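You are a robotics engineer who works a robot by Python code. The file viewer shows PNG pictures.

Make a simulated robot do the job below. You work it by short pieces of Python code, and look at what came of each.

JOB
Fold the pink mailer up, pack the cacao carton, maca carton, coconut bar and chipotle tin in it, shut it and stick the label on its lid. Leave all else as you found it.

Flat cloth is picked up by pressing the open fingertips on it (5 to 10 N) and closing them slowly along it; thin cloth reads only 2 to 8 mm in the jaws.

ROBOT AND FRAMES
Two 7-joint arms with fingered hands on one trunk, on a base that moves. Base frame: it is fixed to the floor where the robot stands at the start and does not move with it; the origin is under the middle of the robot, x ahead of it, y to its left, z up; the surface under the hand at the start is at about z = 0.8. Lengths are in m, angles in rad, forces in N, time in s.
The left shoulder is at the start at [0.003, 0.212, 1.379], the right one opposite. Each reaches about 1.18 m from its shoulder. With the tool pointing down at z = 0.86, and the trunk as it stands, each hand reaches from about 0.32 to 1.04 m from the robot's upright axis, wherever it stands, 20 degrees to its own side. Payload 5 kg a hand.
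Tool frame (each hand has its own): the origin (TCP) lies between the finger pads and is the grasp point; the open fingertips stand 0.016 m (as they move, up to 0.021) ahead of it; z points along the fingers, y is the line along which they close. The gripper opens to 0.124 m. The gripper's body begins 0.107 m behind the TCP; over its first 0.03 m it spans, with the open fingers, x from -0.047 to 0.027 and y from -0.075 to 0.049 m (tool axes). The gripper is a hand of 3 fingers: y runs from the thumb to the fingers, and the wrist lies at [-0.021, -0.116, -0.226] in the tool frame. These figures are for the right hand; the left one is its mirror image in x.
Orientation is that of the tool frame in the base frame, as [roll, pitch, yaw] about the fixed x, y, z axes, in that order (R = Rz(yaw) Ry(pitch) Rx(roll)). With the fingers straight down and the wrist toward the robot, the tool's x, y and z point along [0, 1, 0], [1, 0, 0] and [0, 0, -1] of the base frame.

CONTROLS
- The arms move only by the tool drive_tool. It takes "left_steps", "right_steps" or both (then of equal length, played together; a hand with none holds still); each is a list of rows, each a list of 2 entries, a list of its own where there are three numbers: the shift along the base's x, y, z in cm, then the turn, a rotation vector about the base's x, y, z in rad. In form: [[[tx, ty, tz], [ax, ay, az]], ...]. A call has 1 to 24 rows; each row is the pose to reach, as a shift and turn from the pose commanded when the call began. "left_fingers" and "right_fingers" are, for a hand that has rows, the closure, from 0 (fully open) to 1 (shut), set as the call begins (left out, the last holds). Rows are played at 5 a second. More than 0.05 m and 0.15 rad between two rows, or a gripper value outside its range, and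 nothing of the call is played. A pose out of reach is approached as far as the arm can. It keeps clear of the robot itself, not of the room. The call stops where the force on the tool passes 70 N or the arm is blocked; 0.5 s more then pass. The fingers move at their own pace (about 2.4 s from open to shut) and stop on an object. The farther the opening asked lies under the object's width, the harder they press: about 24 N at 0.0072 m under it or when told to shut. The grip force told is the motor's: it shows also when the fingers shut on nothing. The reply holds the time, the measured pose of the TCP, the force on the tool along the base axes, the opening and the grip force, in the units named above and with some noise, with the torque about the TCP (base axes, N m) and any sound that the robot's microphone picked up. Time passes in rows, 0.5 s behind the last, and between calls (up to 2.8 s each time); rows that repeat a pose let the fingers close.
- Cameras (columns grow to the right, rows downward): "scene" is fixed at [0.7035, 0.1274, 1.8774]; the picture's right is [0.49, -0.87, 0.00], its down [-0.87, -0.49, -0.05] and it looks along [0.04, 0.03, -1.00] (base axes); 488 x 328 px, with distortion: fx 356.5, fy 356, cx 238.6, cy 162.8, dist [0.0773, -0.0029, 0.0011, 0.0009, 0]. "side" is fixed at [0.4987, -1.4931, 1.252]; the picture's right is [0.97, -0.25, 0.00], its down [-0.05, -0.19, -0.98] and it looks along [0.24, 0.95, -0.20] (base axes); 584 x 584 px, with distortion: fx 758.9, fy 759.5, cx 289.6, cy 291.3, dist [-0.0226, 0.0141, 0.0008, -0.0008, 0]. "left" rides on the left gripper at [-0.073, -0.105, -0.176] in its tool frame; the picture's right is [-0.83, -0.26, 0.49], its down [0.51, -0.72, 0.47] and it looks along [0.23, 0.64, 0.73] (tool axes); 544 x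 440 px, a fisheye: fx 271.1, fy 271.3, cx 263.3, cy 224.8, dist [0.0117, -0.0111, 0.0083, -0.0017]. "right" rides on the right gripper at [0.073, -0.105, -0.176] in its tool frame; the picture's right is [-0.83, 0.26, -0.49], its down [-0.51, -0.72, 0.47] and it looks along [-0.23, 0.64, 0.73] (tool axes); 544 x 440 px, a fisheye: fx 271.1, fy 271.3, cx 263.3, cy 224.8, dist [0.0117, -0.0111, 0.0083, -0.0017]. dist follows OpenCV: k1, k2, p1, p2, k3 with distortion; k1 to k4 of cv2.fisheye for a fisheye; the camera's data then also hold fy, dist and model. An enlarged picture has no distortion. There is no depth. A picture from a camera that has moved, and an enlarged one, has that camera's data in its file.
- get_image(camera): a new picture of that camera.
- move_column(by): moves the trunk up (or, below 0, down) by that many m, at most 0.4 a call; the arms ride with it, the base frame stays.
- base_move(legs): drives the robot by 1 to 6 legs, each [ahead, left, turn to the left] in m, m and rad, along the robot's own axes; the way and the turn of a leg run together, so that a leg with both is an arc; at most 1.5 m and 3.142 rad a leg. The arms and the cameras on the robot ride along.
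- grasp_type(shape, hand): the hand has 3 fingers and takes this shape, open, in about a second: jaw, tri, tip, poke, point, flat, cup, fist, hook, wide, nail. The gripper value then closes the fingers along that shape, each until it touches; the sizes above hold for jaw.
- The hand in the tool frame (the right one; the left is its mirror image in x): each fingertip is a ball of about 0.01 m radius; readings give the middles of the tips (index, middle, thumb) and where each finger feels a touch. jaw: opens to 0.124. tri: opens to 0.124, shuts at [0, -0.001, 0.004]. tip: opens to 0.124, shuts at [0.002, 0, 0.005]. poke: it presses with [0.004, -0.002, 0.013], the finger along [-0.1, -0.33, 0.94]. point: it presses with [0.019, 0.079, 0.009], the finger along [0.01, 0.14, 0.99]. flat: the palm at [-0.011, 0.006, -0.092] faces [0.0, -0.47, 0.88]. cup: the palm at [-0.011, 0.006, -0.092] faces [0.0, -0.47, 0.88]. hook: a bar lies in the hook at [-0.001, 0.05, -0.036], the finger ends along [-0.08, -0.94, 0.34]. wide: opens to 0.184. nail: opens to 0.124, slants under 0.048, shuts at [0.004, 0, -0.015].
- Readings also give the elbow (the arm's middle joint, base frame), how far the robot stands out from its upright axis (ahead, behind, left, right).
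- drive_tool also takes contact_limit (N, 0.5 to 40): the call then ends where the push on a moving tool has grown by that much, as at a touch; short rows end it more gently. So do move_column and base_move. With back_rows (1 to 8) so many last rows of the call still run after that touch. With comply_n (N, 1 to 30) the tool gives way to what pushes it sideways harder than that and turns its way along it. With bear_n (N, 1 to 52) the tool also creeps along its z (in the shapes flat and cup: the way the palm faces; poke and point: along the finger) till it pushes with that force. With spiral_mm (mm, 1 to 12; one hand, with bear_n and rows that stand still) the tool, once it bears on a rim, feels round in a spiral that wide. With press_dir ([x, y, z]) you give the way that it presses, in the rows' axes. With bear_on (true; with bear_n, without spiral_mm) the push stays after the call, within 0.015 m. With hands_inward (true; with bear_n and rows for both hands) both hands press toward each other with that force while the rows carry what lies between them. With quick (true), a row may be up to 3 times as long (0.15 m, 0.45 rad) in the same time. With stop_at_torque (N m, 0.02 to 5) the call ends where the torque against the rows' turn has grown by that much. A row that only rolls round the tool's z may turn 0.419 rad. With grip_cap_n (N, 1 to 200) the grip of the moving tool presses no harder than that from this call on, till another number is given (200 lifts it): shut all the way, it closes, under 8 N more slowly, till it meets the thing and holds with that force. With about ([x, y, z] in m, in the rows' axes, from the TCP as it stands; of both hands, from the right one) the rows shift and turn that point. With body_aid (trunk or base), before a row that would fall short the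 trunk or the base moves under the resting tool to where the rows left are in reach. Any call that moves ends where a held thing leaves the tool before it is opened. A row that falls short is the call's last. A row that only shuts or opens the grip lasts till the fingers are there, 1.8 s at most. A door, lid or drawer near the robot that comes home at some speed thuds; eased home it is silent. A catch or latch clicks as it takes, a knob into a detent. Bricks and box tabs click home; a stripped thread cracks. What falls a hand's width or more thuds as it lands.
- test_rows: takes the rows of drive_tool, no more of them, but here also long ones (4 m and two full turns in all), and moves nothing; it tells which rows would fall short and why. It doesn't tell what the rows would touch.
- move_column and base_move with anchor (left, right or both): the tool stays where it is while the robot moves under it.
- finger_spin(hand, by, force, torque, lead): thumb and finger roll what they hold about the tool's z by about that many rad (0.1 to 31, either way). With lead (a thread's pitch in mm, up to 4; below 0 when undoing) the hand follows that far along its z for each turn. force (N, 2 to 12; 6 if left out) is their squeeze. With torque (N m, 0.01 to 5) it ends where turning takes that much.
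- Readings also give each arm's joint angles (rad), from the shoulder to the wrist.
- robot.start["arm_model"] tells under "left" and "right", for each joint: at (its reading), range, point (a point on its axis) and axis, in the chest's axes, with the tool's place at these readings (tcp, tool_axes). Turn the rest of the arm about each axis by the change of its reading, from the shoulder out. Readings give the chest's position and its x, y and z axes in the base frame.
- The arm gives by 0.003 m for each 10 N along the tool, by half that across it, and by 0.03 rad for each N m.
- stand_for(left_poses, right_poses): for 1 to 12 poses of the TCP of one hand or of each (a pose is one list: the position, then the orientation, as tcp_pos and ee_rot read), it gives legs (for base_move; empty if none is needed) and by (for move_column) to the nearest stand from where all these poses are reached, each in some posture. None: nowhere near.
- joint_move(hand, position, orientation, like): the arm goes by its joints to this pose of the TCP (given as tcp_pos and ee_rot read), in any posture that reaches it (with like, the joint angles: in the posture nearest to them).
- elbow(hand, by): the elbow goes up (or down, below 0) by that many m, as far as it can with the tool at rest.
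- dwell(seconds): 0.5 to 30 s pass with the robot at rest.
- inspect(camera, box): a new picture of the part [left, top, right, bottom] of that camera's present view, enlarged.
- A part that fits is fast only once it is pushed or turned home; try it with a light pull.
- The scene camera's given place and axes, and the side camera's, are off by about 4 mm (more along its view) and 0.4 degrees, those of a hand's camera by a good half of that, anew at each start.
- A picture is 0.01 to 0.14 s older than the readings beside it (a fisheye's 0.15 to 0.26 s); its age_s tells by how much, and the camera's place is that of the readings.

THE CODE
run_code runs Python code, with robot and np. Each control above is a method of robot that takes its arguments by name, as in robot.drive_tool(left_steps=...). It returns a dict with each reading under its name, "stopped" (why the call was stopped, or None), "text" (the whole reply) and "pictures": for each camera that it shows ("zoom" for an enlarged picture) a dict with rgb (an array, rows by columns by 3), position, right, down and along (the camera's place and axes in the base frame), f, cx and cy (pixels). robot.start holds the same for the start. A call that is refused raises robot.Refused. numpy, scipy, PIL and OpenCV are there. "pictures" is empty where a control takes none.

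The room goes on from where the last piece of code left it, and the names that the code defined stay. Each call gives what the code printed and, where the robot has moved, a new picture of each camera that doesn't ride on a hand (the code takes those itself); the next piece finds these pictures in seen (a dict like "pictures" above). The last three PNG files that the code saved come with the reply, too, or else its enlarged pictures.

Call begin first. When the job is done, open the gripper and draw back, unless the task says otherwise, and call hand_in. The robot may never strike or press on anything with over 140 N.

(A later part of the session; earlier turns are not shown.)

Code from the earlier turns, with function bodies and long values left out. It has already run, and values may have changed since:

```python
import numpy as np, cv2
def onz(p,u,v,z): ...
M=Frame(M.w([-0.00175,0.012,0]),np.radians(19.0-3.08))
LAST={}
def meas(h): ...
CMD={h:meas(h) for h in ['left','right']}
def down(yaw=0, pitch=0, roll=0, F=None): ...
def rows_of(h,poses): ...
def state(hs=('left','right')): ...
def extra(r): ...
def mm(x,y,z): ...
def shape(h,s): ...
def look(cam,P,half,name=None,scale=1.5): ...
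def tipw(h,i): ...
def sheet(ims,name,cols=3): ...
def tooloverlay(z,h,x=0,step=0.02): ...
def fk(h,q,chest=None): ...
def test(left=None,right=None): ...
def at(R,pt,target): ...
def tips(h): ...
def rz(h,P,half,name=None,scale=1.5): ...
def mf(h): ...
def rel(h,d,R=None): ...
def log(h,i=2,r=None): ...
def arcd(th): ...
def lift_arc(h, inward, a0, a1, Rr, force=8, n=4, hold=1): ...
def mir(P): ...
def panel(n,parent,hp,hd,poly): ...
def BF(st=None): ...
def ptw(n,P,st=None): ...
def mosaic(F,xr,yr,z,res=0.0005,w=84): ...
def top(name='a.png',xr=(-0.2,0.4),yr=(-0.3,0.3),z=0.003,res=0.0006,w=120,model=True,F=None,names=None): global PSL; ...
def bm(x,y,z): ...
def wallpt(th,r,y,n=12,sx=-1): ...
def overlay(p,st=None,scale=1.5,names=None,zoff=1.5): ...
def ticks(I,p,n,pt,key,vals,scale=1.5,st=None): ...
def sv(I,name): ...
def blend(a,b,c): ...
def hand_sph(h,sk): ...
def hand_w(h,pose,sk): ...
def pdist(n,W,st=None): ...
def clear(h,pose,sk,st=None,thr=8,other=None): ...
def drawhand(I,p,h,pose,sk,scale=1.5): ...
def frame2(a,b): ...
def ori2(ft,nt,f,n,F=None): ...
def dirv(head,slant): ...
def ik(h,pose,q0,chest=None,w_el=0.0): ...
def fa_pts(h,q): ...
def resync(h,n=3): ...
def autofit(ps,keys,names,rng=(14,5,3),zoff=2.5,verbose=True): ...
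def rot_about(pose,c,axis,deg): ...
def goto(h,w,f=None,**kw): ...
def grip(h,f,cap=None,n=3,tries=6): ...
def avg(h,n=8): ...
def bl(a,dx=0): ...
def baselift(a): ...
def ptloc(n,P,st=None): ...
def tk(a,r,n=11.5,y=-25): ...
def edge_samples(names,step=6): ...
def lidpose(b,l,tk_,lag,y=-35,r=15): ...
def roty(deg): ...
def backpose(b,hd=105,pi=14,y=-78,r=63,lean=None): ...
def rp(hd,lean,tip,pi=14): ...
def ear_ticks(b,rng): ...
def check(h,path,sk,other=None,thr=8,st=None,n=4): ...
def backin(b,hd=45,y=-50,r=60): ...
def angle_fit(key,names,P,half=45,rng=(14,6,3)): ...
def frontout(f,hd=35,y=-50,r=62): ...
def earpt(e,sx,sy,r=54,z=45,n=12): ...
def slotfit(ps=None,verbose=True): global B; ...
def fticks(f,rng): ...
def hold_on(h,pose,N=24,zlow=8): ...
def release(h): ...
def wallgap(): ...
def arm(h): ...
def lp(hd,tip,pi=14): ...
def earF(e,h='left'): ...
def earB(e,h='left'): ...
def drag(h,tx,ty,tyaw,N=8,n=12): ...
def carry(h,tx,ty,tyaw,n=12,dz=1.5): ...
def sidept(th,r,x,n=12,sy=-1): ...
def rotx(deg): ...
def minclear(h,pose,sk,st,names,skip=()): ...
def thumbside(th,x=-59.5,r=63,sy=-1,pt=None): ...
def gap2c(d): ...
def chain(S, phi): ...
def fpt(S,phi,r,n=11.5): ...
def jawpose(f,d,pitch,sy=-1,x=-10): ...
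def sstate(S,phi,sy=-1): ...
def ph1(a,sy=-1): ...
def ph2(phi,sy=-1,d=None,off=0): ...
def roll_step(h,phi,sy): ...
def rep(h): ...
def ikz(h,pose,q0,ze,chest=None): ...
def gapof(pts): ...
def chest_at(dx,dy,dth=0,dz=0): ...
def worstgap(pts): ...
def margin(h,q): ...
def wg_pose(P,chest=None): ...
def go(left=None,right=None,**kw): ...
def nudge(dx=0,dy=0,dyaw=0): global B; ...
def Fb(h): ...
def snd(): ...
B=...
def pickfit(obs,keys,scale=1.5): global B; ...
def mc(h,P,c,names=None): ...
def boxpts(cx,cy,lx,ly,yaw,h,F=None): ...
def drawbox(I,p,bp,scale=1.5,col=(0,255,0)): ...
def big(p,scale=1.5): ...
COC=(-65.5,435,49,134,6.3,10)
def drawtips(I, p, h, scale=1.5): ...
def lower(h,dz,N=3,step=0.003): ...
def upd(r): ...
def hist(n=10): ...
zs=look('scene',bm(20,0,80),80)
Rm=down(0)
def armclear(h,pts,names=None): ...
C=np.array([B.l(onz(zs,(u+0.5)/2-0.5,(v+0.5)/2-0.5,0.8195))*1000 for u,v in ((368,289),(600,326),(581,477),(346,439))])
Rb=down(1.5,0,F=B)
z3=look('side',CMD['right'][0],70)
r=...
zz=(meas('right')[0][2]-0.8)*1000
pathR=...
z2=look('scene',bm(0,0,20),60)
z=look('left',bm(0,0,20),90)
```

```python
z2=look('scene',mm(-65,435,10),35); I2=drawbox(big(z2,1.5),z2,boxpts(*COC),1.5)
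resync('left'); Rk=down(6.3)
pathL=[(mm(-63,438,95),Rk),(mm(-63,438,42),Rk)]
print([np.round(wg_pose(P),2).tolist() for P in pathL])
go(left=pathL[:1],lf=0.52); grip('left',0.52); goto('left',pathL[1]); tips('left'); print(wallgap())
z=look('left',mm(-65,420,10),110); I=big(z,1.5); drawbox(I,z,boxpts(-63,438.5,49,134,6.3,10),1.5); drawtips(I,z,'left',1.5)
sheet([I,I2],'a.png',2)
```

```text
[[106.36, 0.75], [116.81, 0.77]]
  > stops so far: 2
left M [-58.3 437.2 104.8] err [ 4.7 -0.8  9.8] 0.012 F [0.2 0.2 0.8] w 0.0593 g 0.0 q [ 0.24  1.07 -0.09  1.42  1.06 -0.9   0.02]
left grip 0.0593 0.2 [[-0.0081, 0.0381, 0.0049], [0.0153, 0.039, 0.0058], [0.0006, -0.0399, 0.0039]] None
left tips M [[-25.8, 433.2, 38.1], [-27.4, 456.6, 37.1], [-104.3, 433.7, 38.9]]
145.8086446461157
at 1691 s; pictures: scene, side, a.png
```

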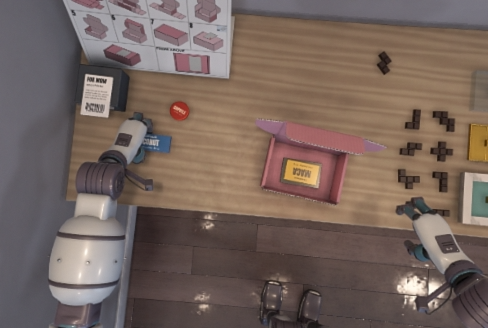

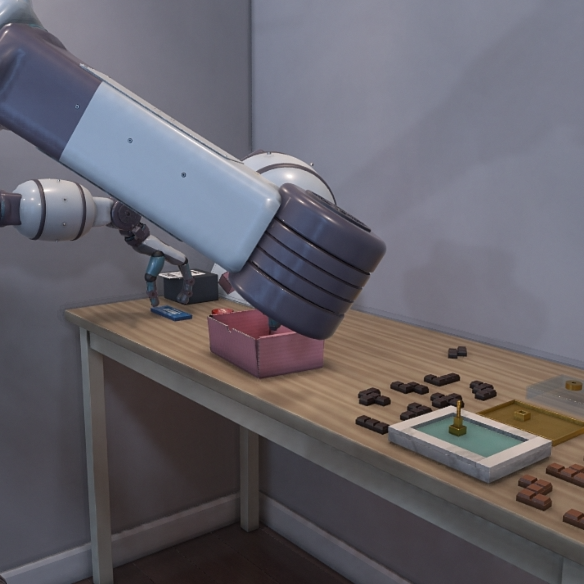

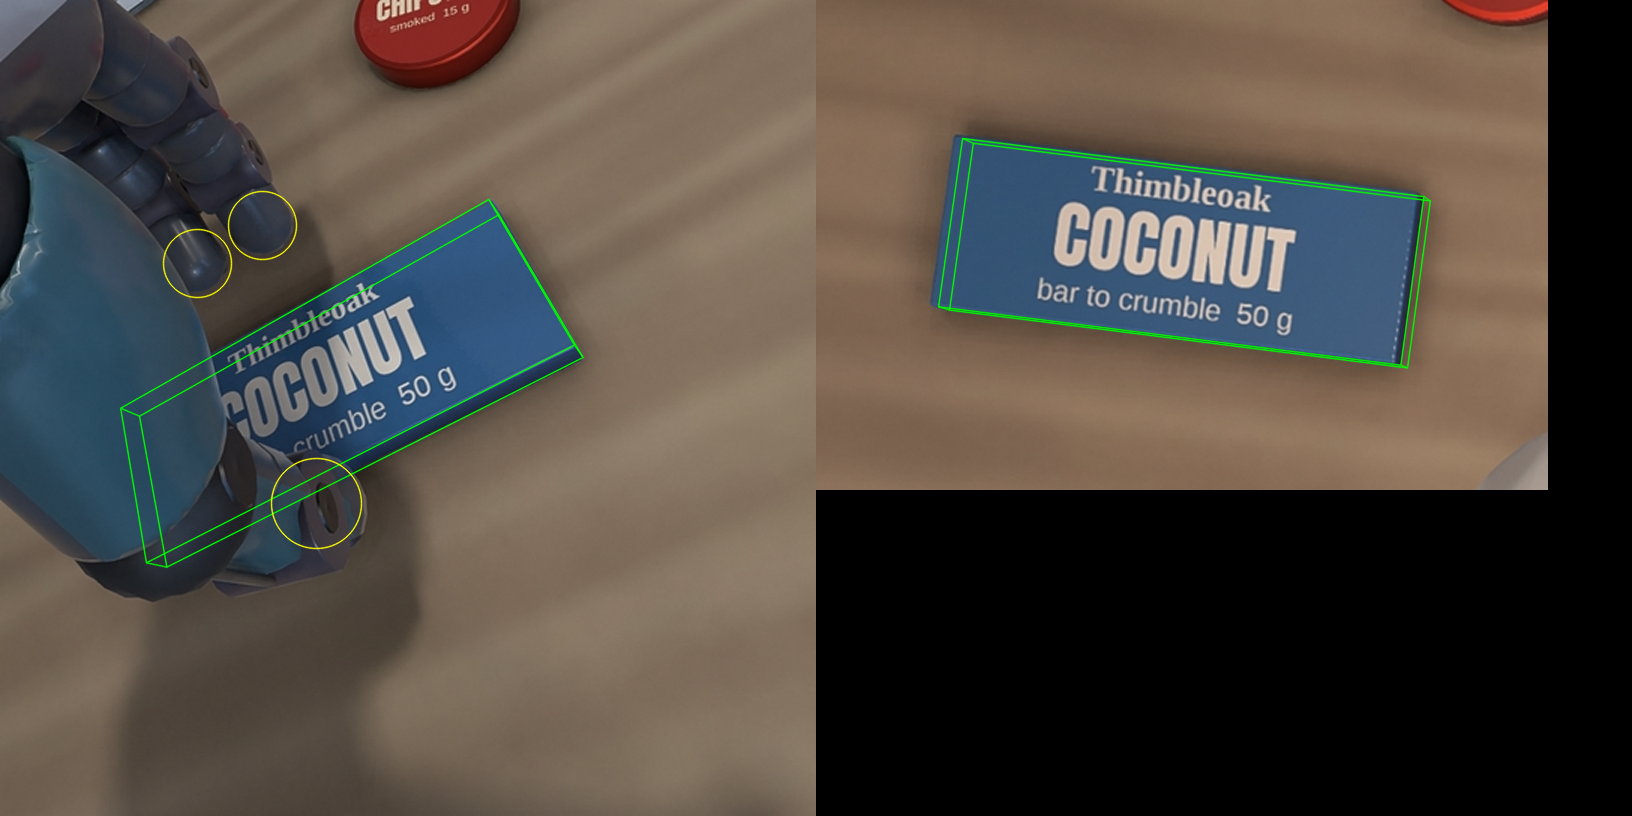

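```python
goto('left',(mm(-62.3,438,30),Rk)); tips('left')
lower('left',22); tips('left')
r=go(left=(None,None),lf=0.8,hold=3,grip_cap_n=12,verbose=False); print(r['text'])
grip('left',0.8); resync('left'); print('z',CMD['left'][0][2]-0.8)
go(left=rel('left',[0,0,25]),step=0.006,hold=2,verbose=False); rep('left'); print(LAST.get('left_touch'))
z3=look('side',CMD['left'][0],40); z=look('left',CMD['left'][0],110); sheet([big(z3,1.3),big(z,1.4)],'a.png',2); hist(10)
```

```text
left tips M [[-23.3, 433.5, 26.0], [-24.9, 456.9, 25.0], [-101.8, 434.1, 27.0]]
touch tips z [np.float64(11.5), np.float64(10.5), np.float64(12.3)] F [ 0.5 -0.5  0.6] [[-0.0127, 0.0406, 0.0154], None, None]
left tips M [[-24.1, 433.8, 11.5], [-25.6, 457.1, 10.5], [-102.6, 434.3, 12.3]]
time_s: 1696.9
left_tcp_pos: [0.68, 0.4256, 0.8315]
left_ee_rot: [3.134, 0.001, 1.954]
left_wrist_force: [0.5, 0.3, 0.4]
left_mean force: [0.0, 0.22, 0.78]
left_wrist_torque: [0.02, 0.02, 0.01]
left_grip_width: 0.0434
left_grasp_force: 11.7
left_shape: jaw
left_fingertips: [[-0.0082, 0.0308, 0.0053], [0.0159, 0.0313, 0.005], [0.0007, -0.0339, 0.004]]
left_touch: [[-0.0095, 0.0243, 0.0064], [0.0152, 0.0229, 0.0062], [-0.0001, -0.0268, 0.0071]]
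left_joint angles: [0.265, 0.983, -0.14, 1.309, 1.031, -0.817, -0.056]
left_elbow: [0.1744, 0.1919, 1.1216]
right_tcp_pos: [0.811, -0.2943, 0.9589]
right_ee_rot: [3.127, 0.002, 2.194]
right_wrist_force: [0.4, -0.3, 0.6]
right_mean force: [0.01, -0.09, 0.17]
right_wrist_torque: [0.02, 0.0, -0.01]
right_grip_width: 0.0615
right_grasp_force: 0.1
right_shape: jaw
right_fingertips: [[0.0087, 0.0398, 0.0047], [-0.0153, 0.0406, 0.0057], [-0.0008, -0.0417, 0.003]]
right_joint angles: [0.944, 0.74, -1.21, 2.152, 0.506, -1.318, 0.963]
right_elbow: [0.6899, -0.8202, 1.1419]
left joints allow a turn about the tool's z of: [1.396, -2.967]
trunk travel left (down, up): [-0.566, -0.003]
robot x, y, heading: [0.2712, -0.4108, 0.28]
stands out: [0.702, 0.26, 0.764, 0.597]
chest position: [0.2527, -0.4157, 1.3831]
chest axes: [[0.9552, 0.2763, -0.1059], [-0.2779, 0.9606, 0.0], [0.1018, 0.0294, 0.9944]]
stops so far: 2
left grip 0.0242 0.1 [[-0.0087, 0.0221, 0.0046], [0.0158, 0.0218, 0.0053], [0.0, -0.0227, 0.0033]] None
z 0.03159999999999996
0.0242 0.0 F [-0.3 -0.1  0.3] T [ 0.02  0.01 -0.01] [[17.3, 459.5, 62.8], [-28.1, 464.2, 63.4]]
None
1694.3 [ 252.7 -415.7 1383.1] bow 6.08 L [-62.8 437.9  16.3] R [-128.5 -290.7  158.9]
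1696.9 [ 252.7 -415.7 1383.1] bow 6.08 L [-56.9 437.4  31.5] R [-128.4 -290.8  158.9]
1697.9 [ 252.7 -415.7 1383.1] bow 6.08 L [-56.8 437.6  31.4] R [-128.4 -290.7  159. ]
1698.9 [ 252.7 -415.7 1383.1] bow 6.07 L [-56.9 437.6  31.6] R [-128.5 -290.8  158.9]
1699.8 [ 252.7 -415.7 1383.1] bow 6.07 L [-56.9 437.6  31.6] R [-128.4 -290.7  158.9]
1700.7 [ 252.7 -415.7 1383.1] bow 6.07 L [-56.9 437.6  31.6] R [-128.4 -290.8  158.9]
1701.2 [ 252.7 -415.7 1383.1] bow 6.07 L [-56.9 437.6  31.6] R [-128.4 -290.8  158.9]
1701.7 [ 252.7 -415.7 1383.1] bow 6.07 L [-56.9 437.6  31.6] R [-128.4 -290.8  158.9]
1702.2 [ 252.7 -415.7 1383.1] bow 6.07 L [-56.9 437.6  31.6] R [-128.4 -290.7  158.9]
1703.8 [ 252.7 -415.7 1383.1] bow 6.08 L [-53.  437.3  67.1] R [-128.5 -290.7  158.9]
at 1704 s; pictures: scene, side, a.png
```

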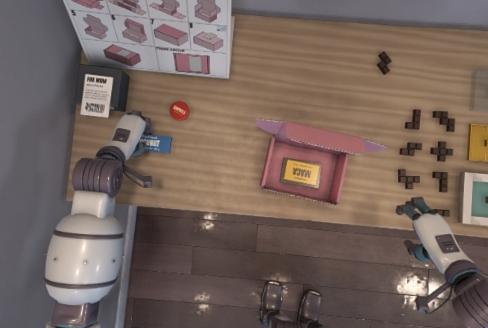

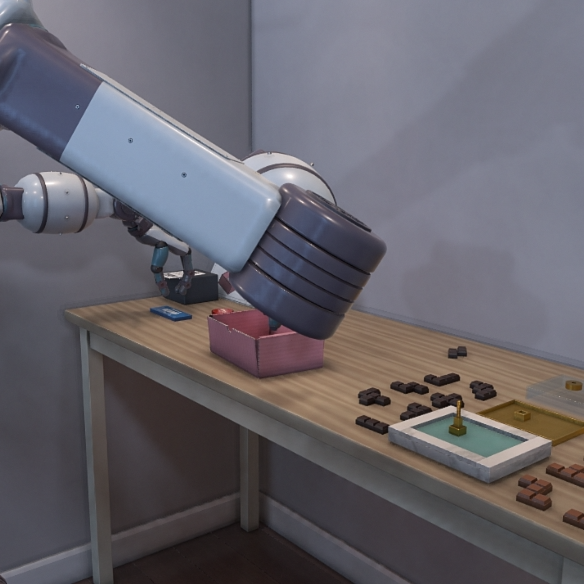

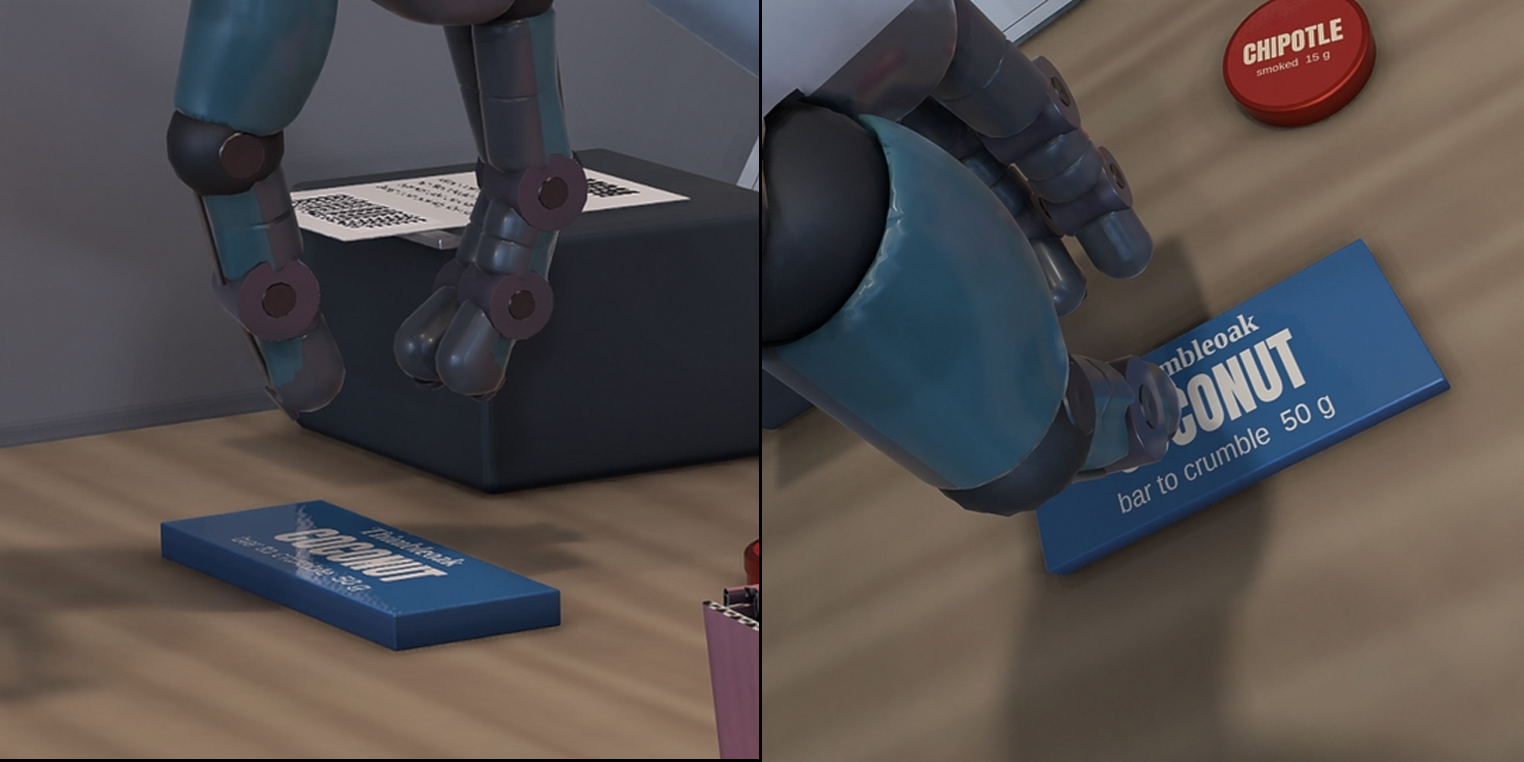

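```python
resync('left'); go(left=(mm(-75,410,90),Rk),verbose=False)
shape('left','nail'); grip('left',0.52,cap=200); resync('left')
z=look('left',mm(-65,430,10),110); I=big(z,1.5); drawbox(I,z,boxpts(-63,438.5,48,134,6.3,8.5),1.5); drawtips(I,z,'left',1.5)
z3=look('side',CMD['left'][0]-[0,0,0.02],45)
sheet([I,drawtips(big(z3,1.4),z3,'left',1.4)],'a.png',2)
```

```text
> stops so far: 2
left nail [[-0.0018, 0.0655, 0.0053], [0.0124, -0.0043, -0.0515], [0.0003, -0.0706, 0.0023]] 0.1174
left grip 0.0592 0.0 [[-0.0019, 0.0384, -0.0052], [0.0126, -0.0048, -0.0573], [-0.0008, -0.0403, -0.0069]] None
at 1712 s; pictures: scene, side, a.png
```

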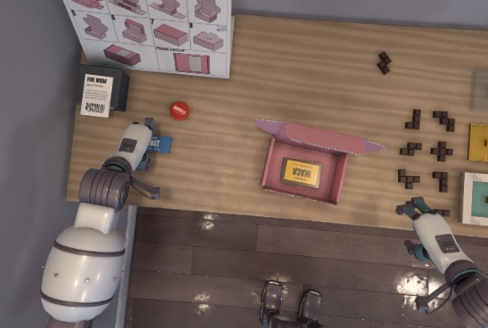

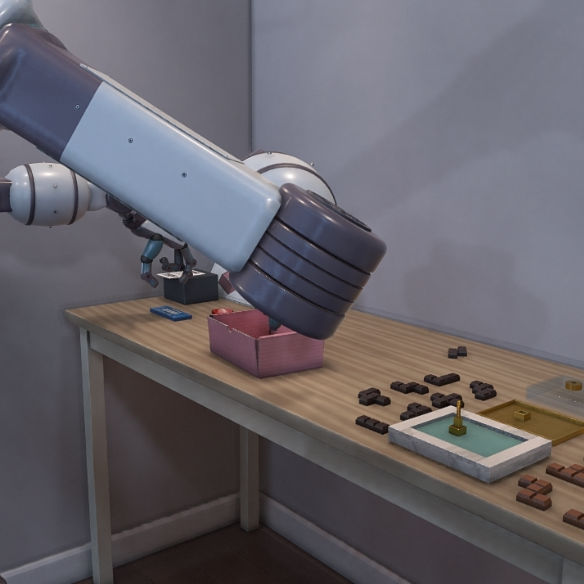

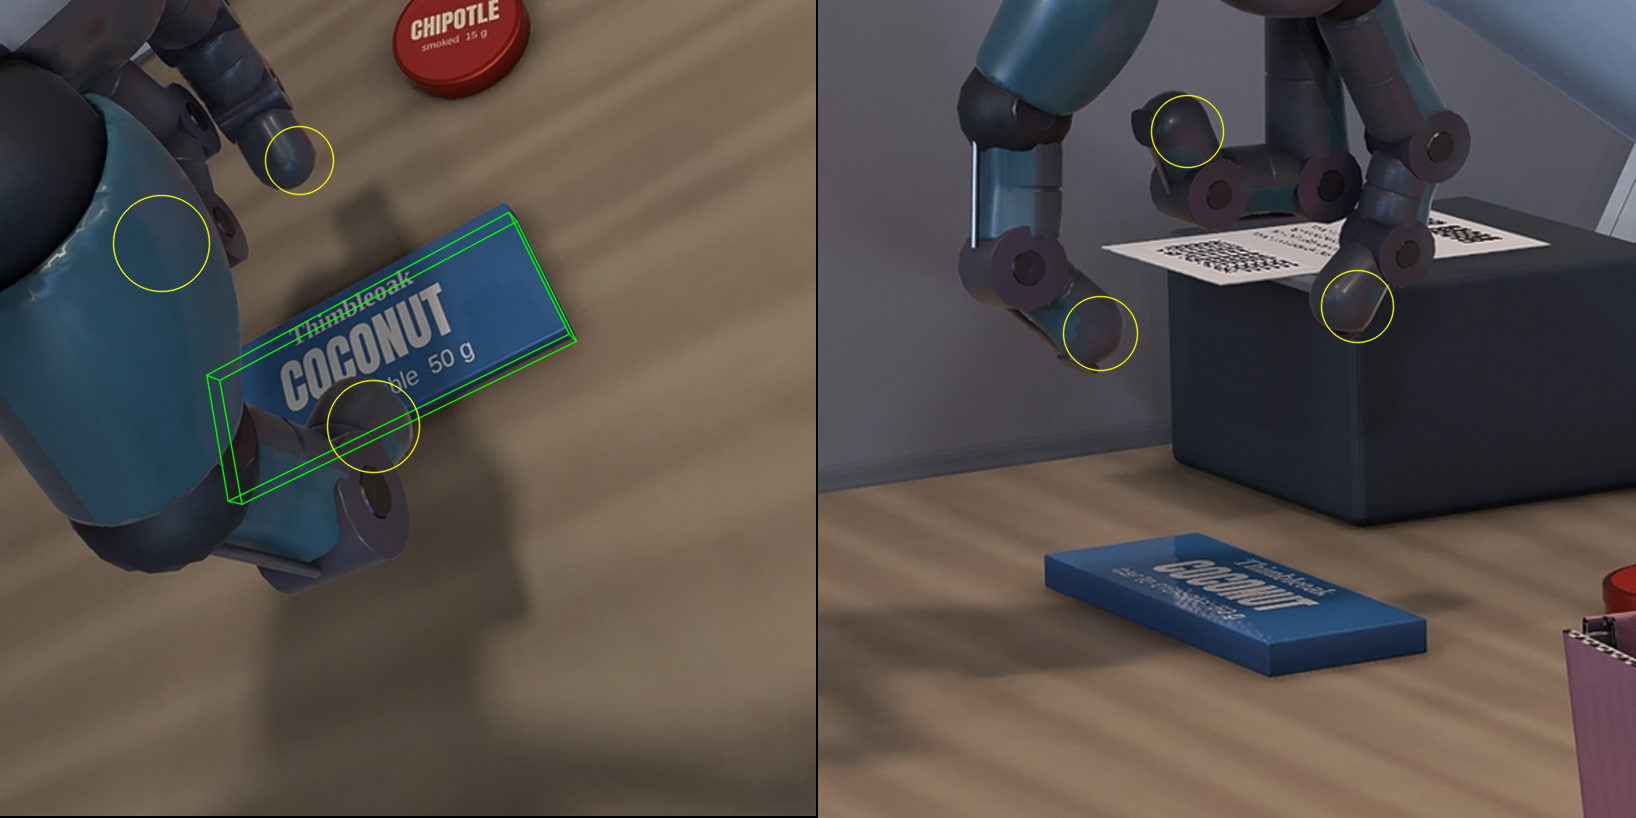

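```python
shape('left','jaw'); grip('left',0.52); resync('left')
Rk2=down(6.3,0.6,0)
goto('left',(mm(-61,439,32),Rk2)); tips('left')
z=look('left',mm(-65,430,10),110); I=big(z,1.4); drawbox(I,z,boxpts(-61.5,439,48,134,6.3,9),1.4); drawtips(I,z,'left',1.4)
lower('left',22); tips('left')
go(left=(None,None),hold=6,bear_n=7,verbose=False); tips('left'); print(mf('left'),LAST.get('left_touch'))
z3=look('side',mm(-61,439,15),35)
sheet([I,drawtips(big(z3,1.4),z3,'left',1.4)],'a.png',2)
```

```text
> stops so far: 2
left jaw [[-0.0078, 0.0687, 0.0054], [0.0157, 0.0651, 0.0054], [0.0013, -0.0721, 0.0035]] 0.1189
left grip 0.0598 0.1 [[-0.0077, 0.0396, 0.0049], [0.0149, 0.0384, 0.0034], [-0.0001, -0.0408, 0.0037]] None
left tips M [[-22.1, 437.9, 27.1], [-25.7, 460.3, 28.6], [-102.9, 437.1, 27.2]]
touch tips z [np.float64(12.7), np.float64(14.3), np.float64(13.0)] F [ 0.9 -0.2 -0.1] [None, None, [-0.0051, -0.0466, 0.0162]]
left tips M [[-22.4, 437.2, 12.7], [-26.0, 459.5, 14.3], [-103.2, 436.4, 13.0]]
left tips M [[-17.2, 435.9, 10.9], [-20.7, 458.3, 12.5], [-98.6, 435.5, 12.0]]
[-0.1732  0.3406  3.42  ] [None, None, [-0.0047, -0.0465, 0.0162]]
at 1724 s; pictures: scene, side, a.png
```

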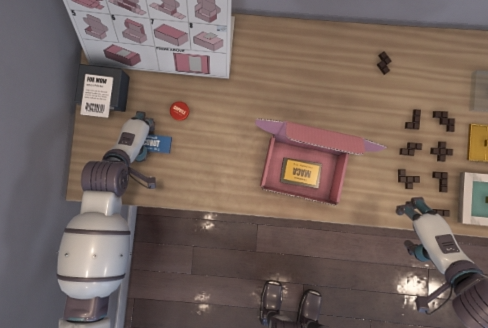

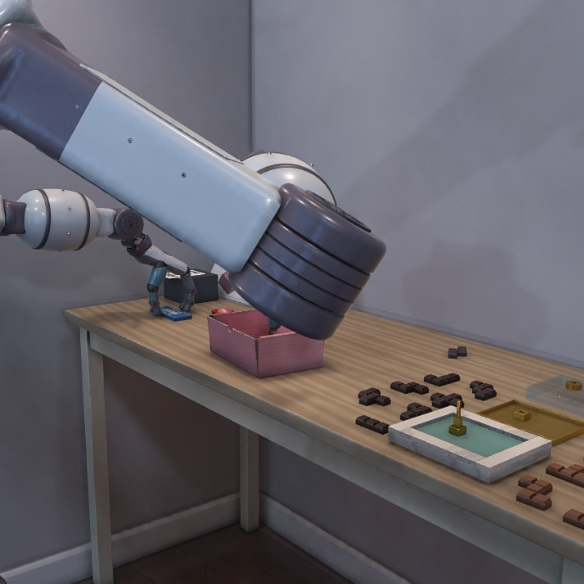

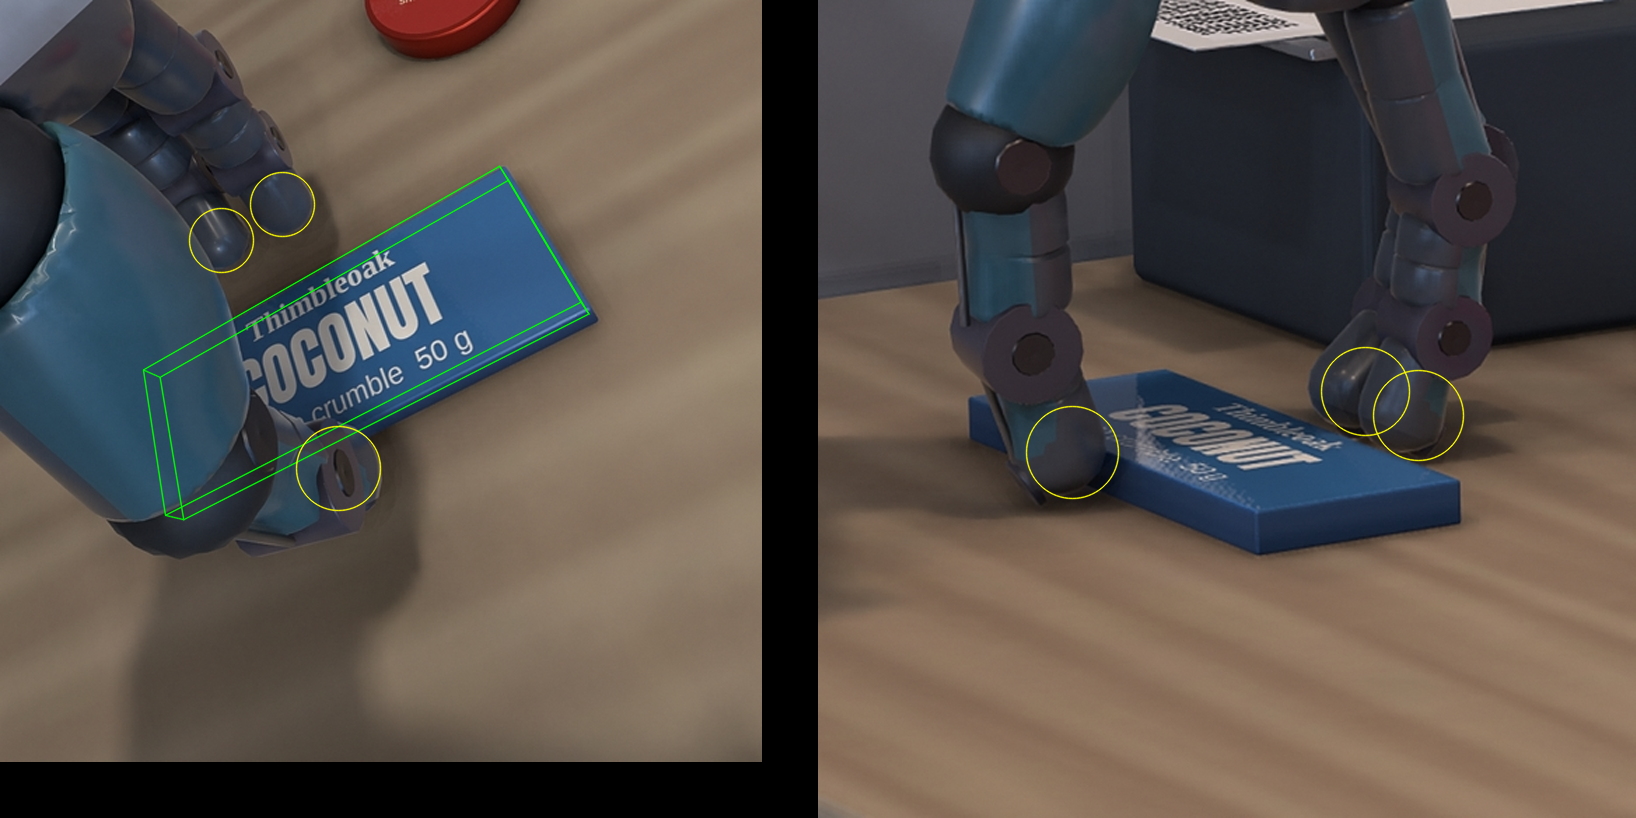

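```python
r=go(left=(None,None),lf=0.8,hold=12,bear_n=6,grip_cap_n=4,verbose=False); tips('left'); print(LAST['left_grip_width'],LAST['left_grasp_force'],LAST['left_fingertips'],LAST.get('left_touch'))
z1=look('side',mm(-61,439,15),35)
go(left=rel('left',[0,0,10]),step=0.005,verbose=False); tips('left'); print(LAST['left_grip_width'],LAST['left_grasp_force'],LAST['left_fingertips'],LAST.get('left_touch'))
z2=look('side',mm(-61,439,15),35)
for k in range(4):
    upd(robot.dwell(seconds=2)); print(LAST['left_grip_width'],LAST['left_grasp_force'],LAST['left_fingertips'],LAST.get('left_touch'))
z3=look('side',mm(-61,439,15),35)
sheet([z1,z2,z3],'a.png',3)
```

```text
left tips M [[-28.0, 434.2, 10.5], [-29.5, 458.6, 12.6], [-93.9, 435.5, 11.9]]
0.0449 3.7 [[-0.0082, 0.029, 0.0055], [0.0163, 0.03, 0.0035], [-0.0001, -0.0364, 0.0032]] [[-0.0074, 0.0207, 0.0076], [0.0161, 0.0207, 0.0066], [-0.0021, -0.0367, 0.0113]]
left tips M [[-26.6, 436.0, 17.8], [-28.2, 460.4, 19.9], [-92.5, 437.3, 18.8]]
0.0444 4.0 [[-0.0082, 0.029, 0.0055], [0.0163, 0.03, 0.0035], [-0.0001, -0.0364, 0.0032]] [[-0.0075, 0.0225, 0.007], [0.0162, 0.0224, 0.0074], [-0.0003, -0.0279, 0.007]]
0.0446 3.8 [[-0.0082, 0.029, 0.0055], [0.0163, 0.03, 0.0035], [0.0003, -0.0375, 0.0037]] [[-0.0073, 0.0206, 0.0063], [0.0163, 0.0209, 0.0077], [0.0002, -0.0286, 0.006]]
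0.0446 3.9 [[-0.0082, 0.029, 0.0055], [0.0163, 0.03, 0.0035], [0.0003, -0.0375, 0.0037]] [[-0.0081, 0.0214, 0.0068], [0.0161, 0.0203, 0.0072], [0.0006, -0.029, 0.0055]]
0.0446 4.2 [[-0.0082, 0.029, 0.0055], [0.0163, 0.03, 0.0035], [0.0003, -0.0375, 0.0037]] [[-0.008, 0.0204, 0.0067], [0.0165, 0.0208, 0.0073], [0.0004, -0.0291, 0.0063]]
0.0446 4.0 [[-0.0082, 0.029, 0.0055], [0.0163, 0.03, 0.0035], [0.0003, -0.0375, 0.0037]] [[-0.0086, 0.0209, 0.0068], [0.0162, 0.0216, 0.0065], [-0.0006, -0.0288, 0.0063]]
at 1736 s; pictures: scene, side, a.png
```

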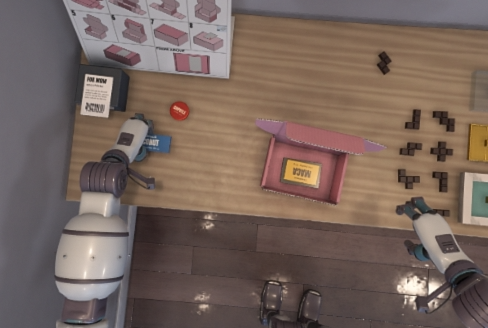

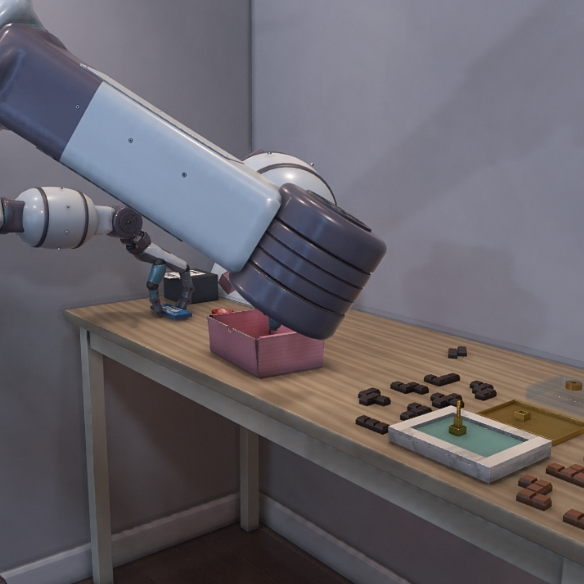

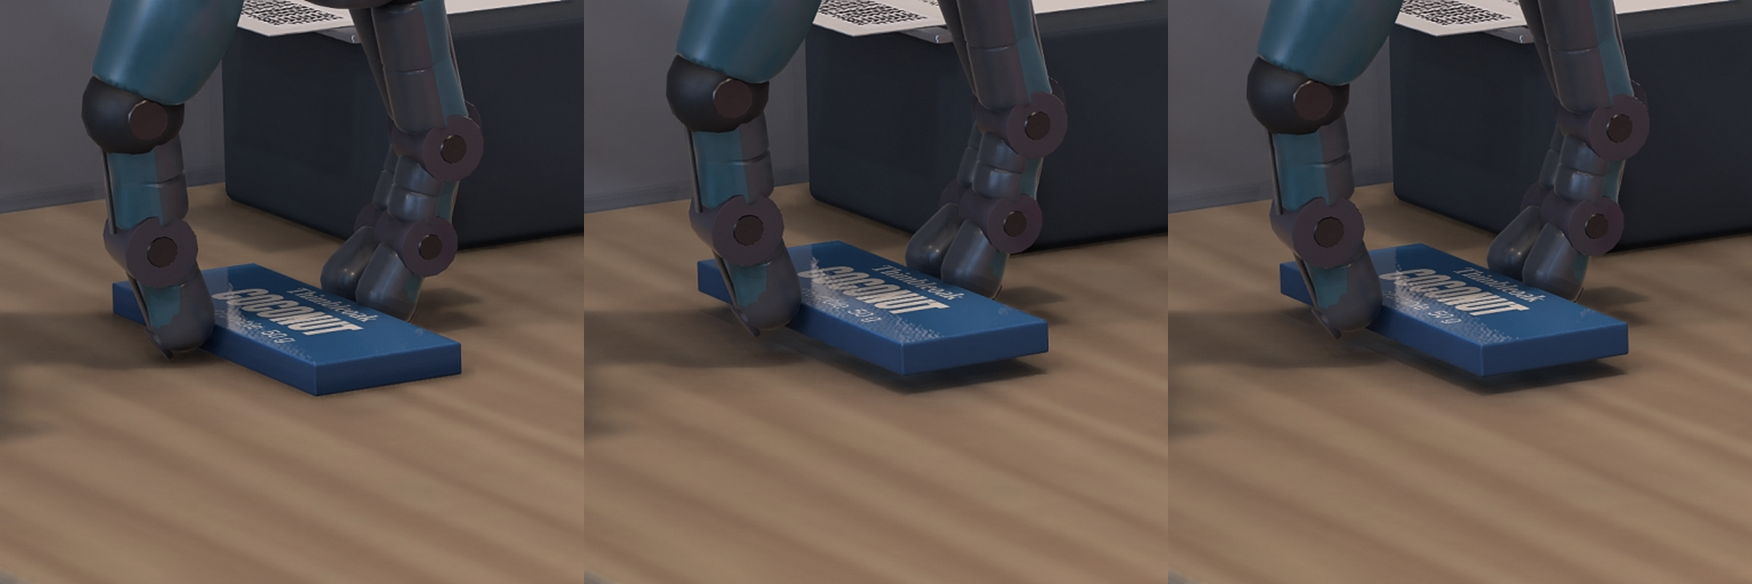

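```python
resync('left'); Rb=down(2,0.6,0,F=B)
pathL=[(mm(-58,438,38),Rk2),(bm(-14,215,40),Rb),(bm(-14,195,112),Rb),(bm(-9,0,112),Rb),(bm(-8,0,80),Rb)]
check('left',pathL,blend('jaw0','jaw1',0.63),other=('right',CMD['right'],'jaw0'),thr=10)
ok=True
for P in pathL:
    r=go(left=P,step=0.014,verbose=False); print((B.l(meas('left')[0])*1000).round(1),LAST['left_grip_width'],LAST['left_grasp_force'],r['stopped'] or '')
    if r['stopped'] or LAST['left_grip_width']<0.04: ok=False; break
if ok:
    goto('left',(bm(-8,0,58),Rb),step=0.008); print((B.l(meas('left')[0])*1000).round(1))
    r=lower('left',22,N=1.5,step=0.002); print((B.l(meas('left')[0])*1000).round(1),LAST['left_grip_width'])
z2=look('scene',bm(0,0,20),60); z=look('left',CMD['left'][0],130); sheet([overlay(z2,scale=1.5),overlay(z,scale=1.3)],'a.png',2)
```

```text
clear: [[['table:t3 13'], ['table:t3 17'], ['table:t3 20'], ['table:t3 24']], [['table:t3 25']], [], [], []]
[ -9.3 467.7  37.5] 0.0446 4.2 
[-13.3 214.6  40.8] 0.0446 4.6 
[-14.1 196.  111.4] 0.0446 3.6 
[ -8.8  -0.2 111. ] 0.0446 3.3 
[-6.9 -0.5 80. ] 0.0446 4.2 
[-9.2 -0.8 59.4]
touch tips z [np.float64(41.4), np.float64(43.4), np.float64(43.0)] F [-0.4  0.1  1.1] [[-0.0079, 0.0205, 0.0067], [0.0161, 0.0217, 0.0065], [0.0016, -0.0289, 0.0072]]
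[-8.3 -2.1 46.6] 0.0448
at 1753 s; pictures: scene, side, a.png
```

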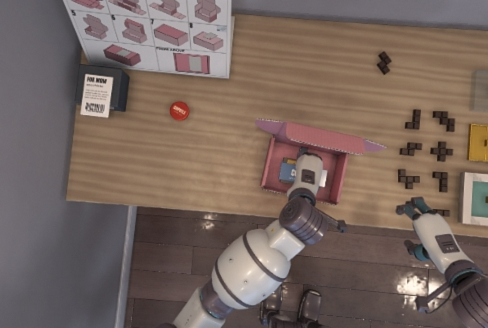

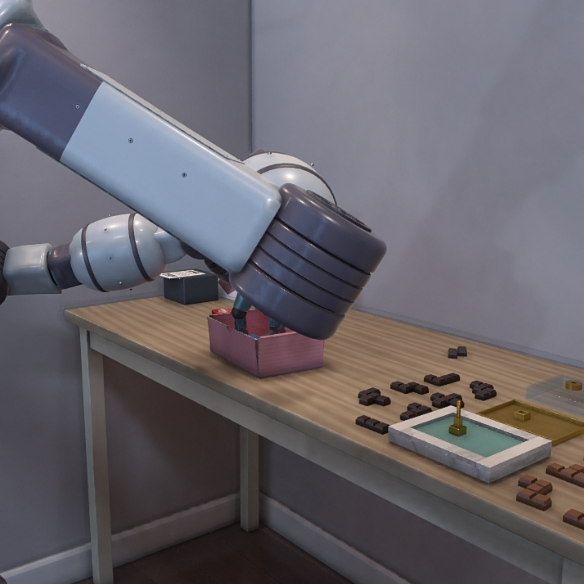

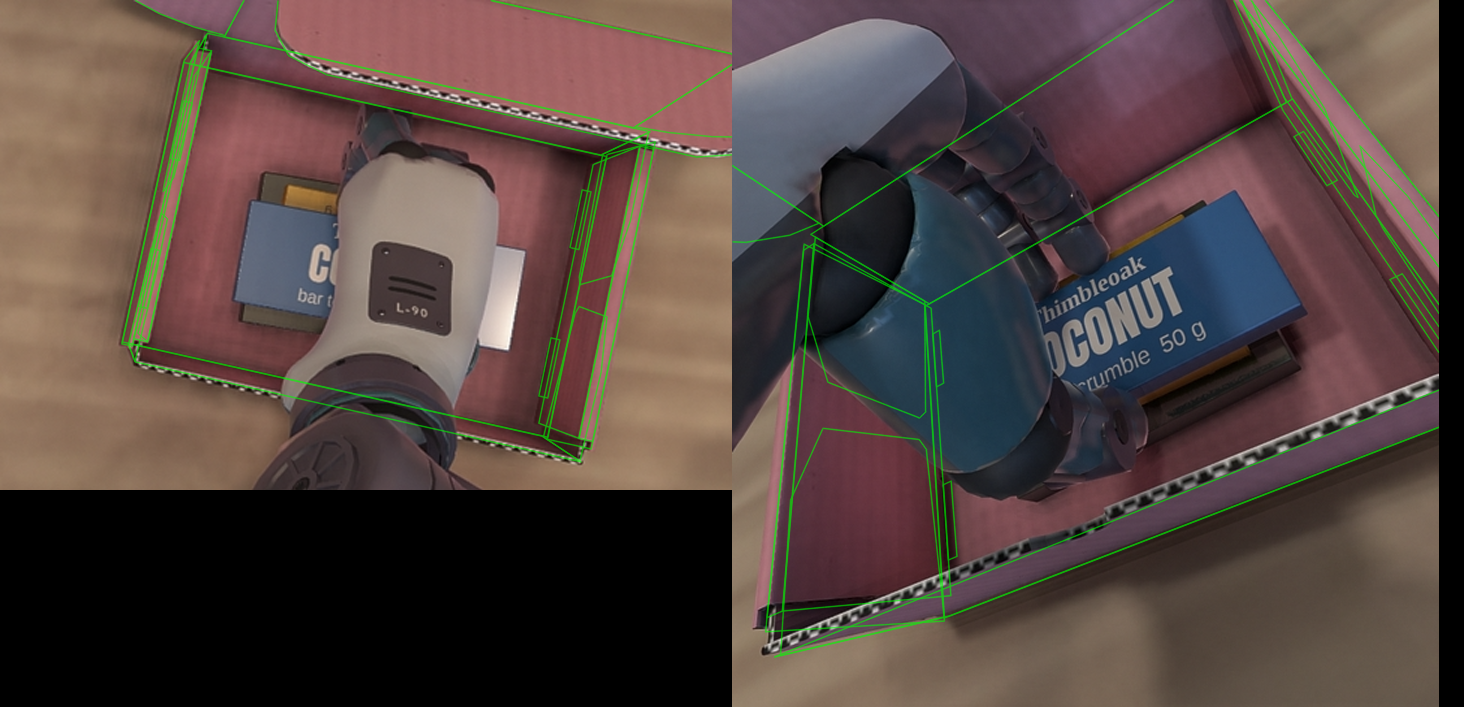

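```python
grip('left',0.55,cap=200); resync('left')
go(left=(bm(-10,-2,125),Rb),step=0.012,verbose=False)
resync('left'); Rt=down(5,0.3,0)
pathL=[(bm(-25,190,130),Rb),(mm(-40,340,120),Rt),(mm(49,369,90),Rt),(mm(49,369,42),Rt)]
print([np.round(wg_pose(P),2).tolist() for P in pathL]); check('left',pathL,'jaw0',thr=15)
go(left=pathL[:3],lf=0.46); grip('left',0.46); goto('left',pathL[3]); tips('left'); print(wallgap())
def cylpts(cx,cy,d,h,F=None):
    F=F or M; a=np.linspace(0,2*np.pi,17)[:-1]; c=np.c_[np.cos(a),np.sin(a)]*d/2+[cx,cy]
    return [F.w(np.c_[c,np.full(16,z)]/1000) for z in (0,h)]
z=look('left',mm(49,369,10),100); I=big(z,1.4); drawbox(I,z,cylpts(49.5,370,56,13),1.4); drawtips(I,z,'left',1.4)
z2=look('scene',bm(0,0,20),60)
sheet([I,overlay(z2)],'a.png',2)
```

```text
left grip 0.0559 0.2 [[-0.009, 0.0366, 0.0044], [0.0168, 0.0379, 0.004], [-0.0004, -0.0393, 0.0028]] None
[[126.58, 0.58], [112.41, 0.69], [161.16, 0.79], [174.43, 0.81]]
clear: [[['lid:m2 13']], [], [], [['table:m3 28']]]
  > stops so far: 2
left M [ 52.4 370.7  91.5] err [3.4 1.7 1.5] 0.010 F [ 0.4  0.5 -0.7] w 0.0648 g 0.2 q [ 0.58  0.84 -0.23  1.23  0.87 -1.   -0.04]
left grip 0.0648 0.1 [[-0.009, 0.0435, 0.0049], [0.0159, 0.0436, 0.0038], [-0.0001, -0.0436, 0.0028]] None
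left tips M [[94.9, 363.7, 38.0], [92.8, 388.5, 39.1], [7.4, 364.9, 39.7]]
229.83547439593448
at 1769 s; pictures: scene, side, a.png
```

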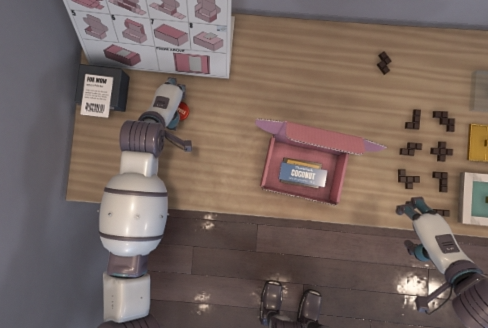

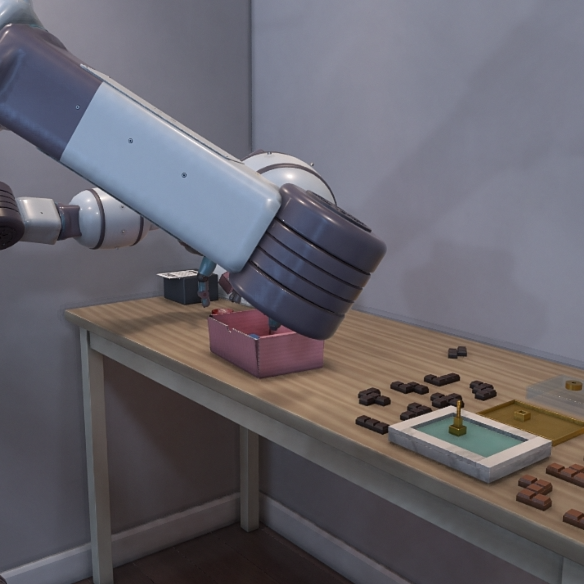

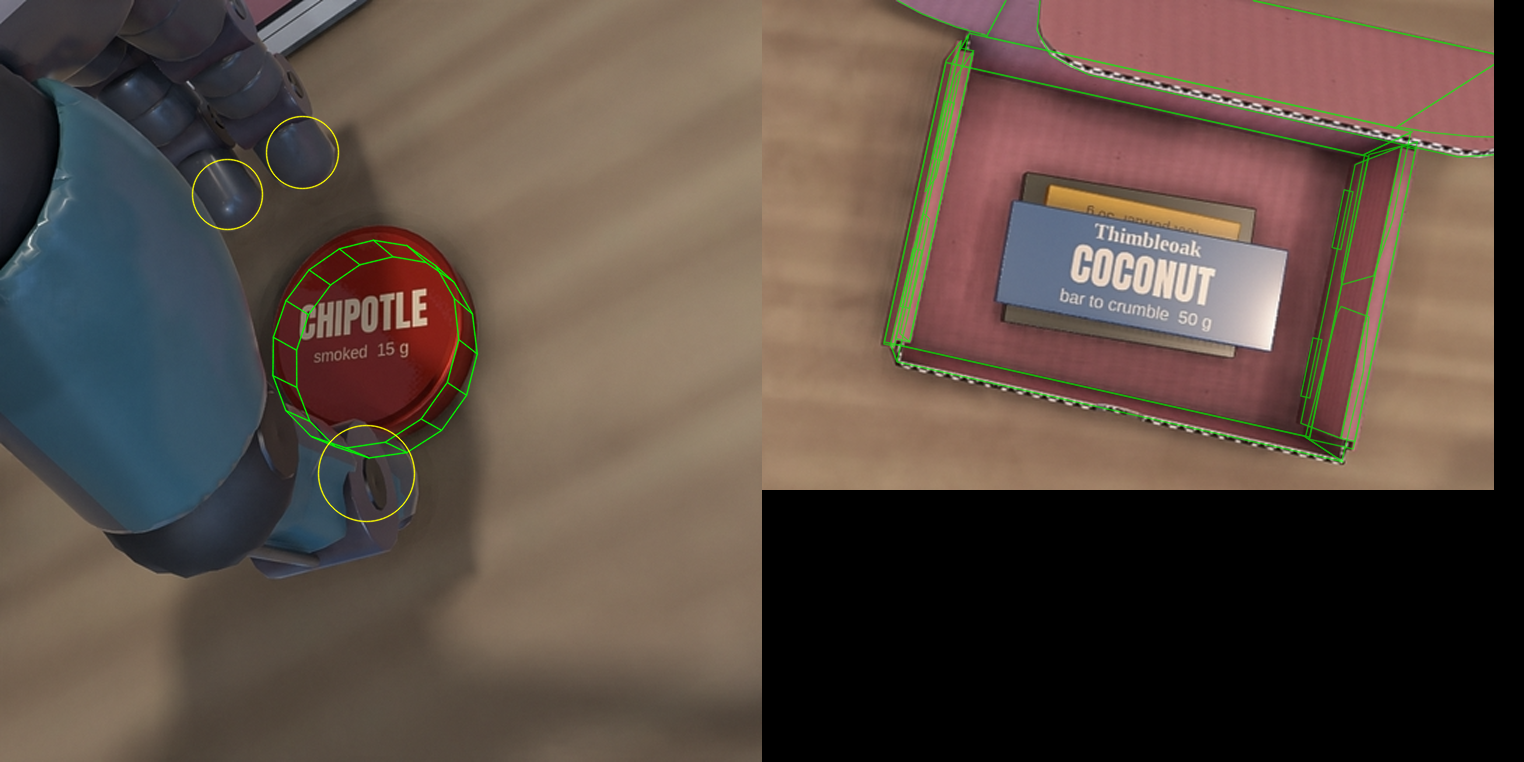

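```python
goto('left',(mm(52.5,368.5,33),Rt)); tips('left')
lower('left',22); tips('left')
r=go(left=(None,None),lf=0.8,hold=12,bear_n=3,grip_cap_n=6,verbose=False); tips('left'); print(LAST['left_grip_width'],LAST['left_grasp_force'],LAST['left_fingertips'],LAST.get('left_touch'))
go(left=rel('left',[0,0,15]),step=0.005,verbose=False); tips('left')
for k in range(2):
    upd(robot.dwell(seconds=2)); print(LAST['left_grip_width'],LAST['left_grasp_force'],LAST['left_fingertips'],LAST.get('left_touch'))
z=look('left',meas('left')[0],100); sv(big(z,1.4),'a.png')
```

```text
left tips M [[98.4, 363.5, 28.0], [96.3, 388.4, 29.0], [10.9, 364.7, 29.6]]
touch tips z [np.float64(11.3), np.float64(12.3), np.float64(12.9)] F [-0.3  0.4  0.2] [None, None, [-0.0048, -0.0497, 0.0151]]
left tips M [[97.7, 363.3, 11.3], [95.7, 388.1, 12.3], [10.2, 364.7, 12.9]]
left tips M [[82.9, 362.3, 23.1], [81.6, 386.5, 23.7], [30.0, 365.5, 23.9]]
0.0355 5.9 [[-0.009, 0.0255, 0.0045], [0.0152, 0.0263, 0.0039], [-0.0013, -0.0269, 0.0029]] [[-0.0057, 0.0258, 0.0147], [0.0097, 0.0241, 0.015], [0.0002, -0.0283, 0.0136]]
left tips M [[83.8, 361.4, 36.2], [82.5, 385.6, 36.8], [30.9, 364.6, 37.0]]
0.0355 6.4 [[-0.009, 0.0255, 0.0045], [0.0152, 0.0263, 0.0039], [-0.0013, -0.0269, 0.0029]] [[-0.0037, 0.0259, 0.0152], None, [0.0013, -0.0302, 0.0153]]
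0.0355 6.2 [[-0.009, 0.0255, 0.0045], [0.0152, 0.0263, 0.0039], [-0.0013, -0.0269, 0.0029]] [[-0.0045, 0.0248, 0.0147], None, [0.0011, -0.0294, 0.0153]]
at 1782 s; pictures: scene, side, a.png
```

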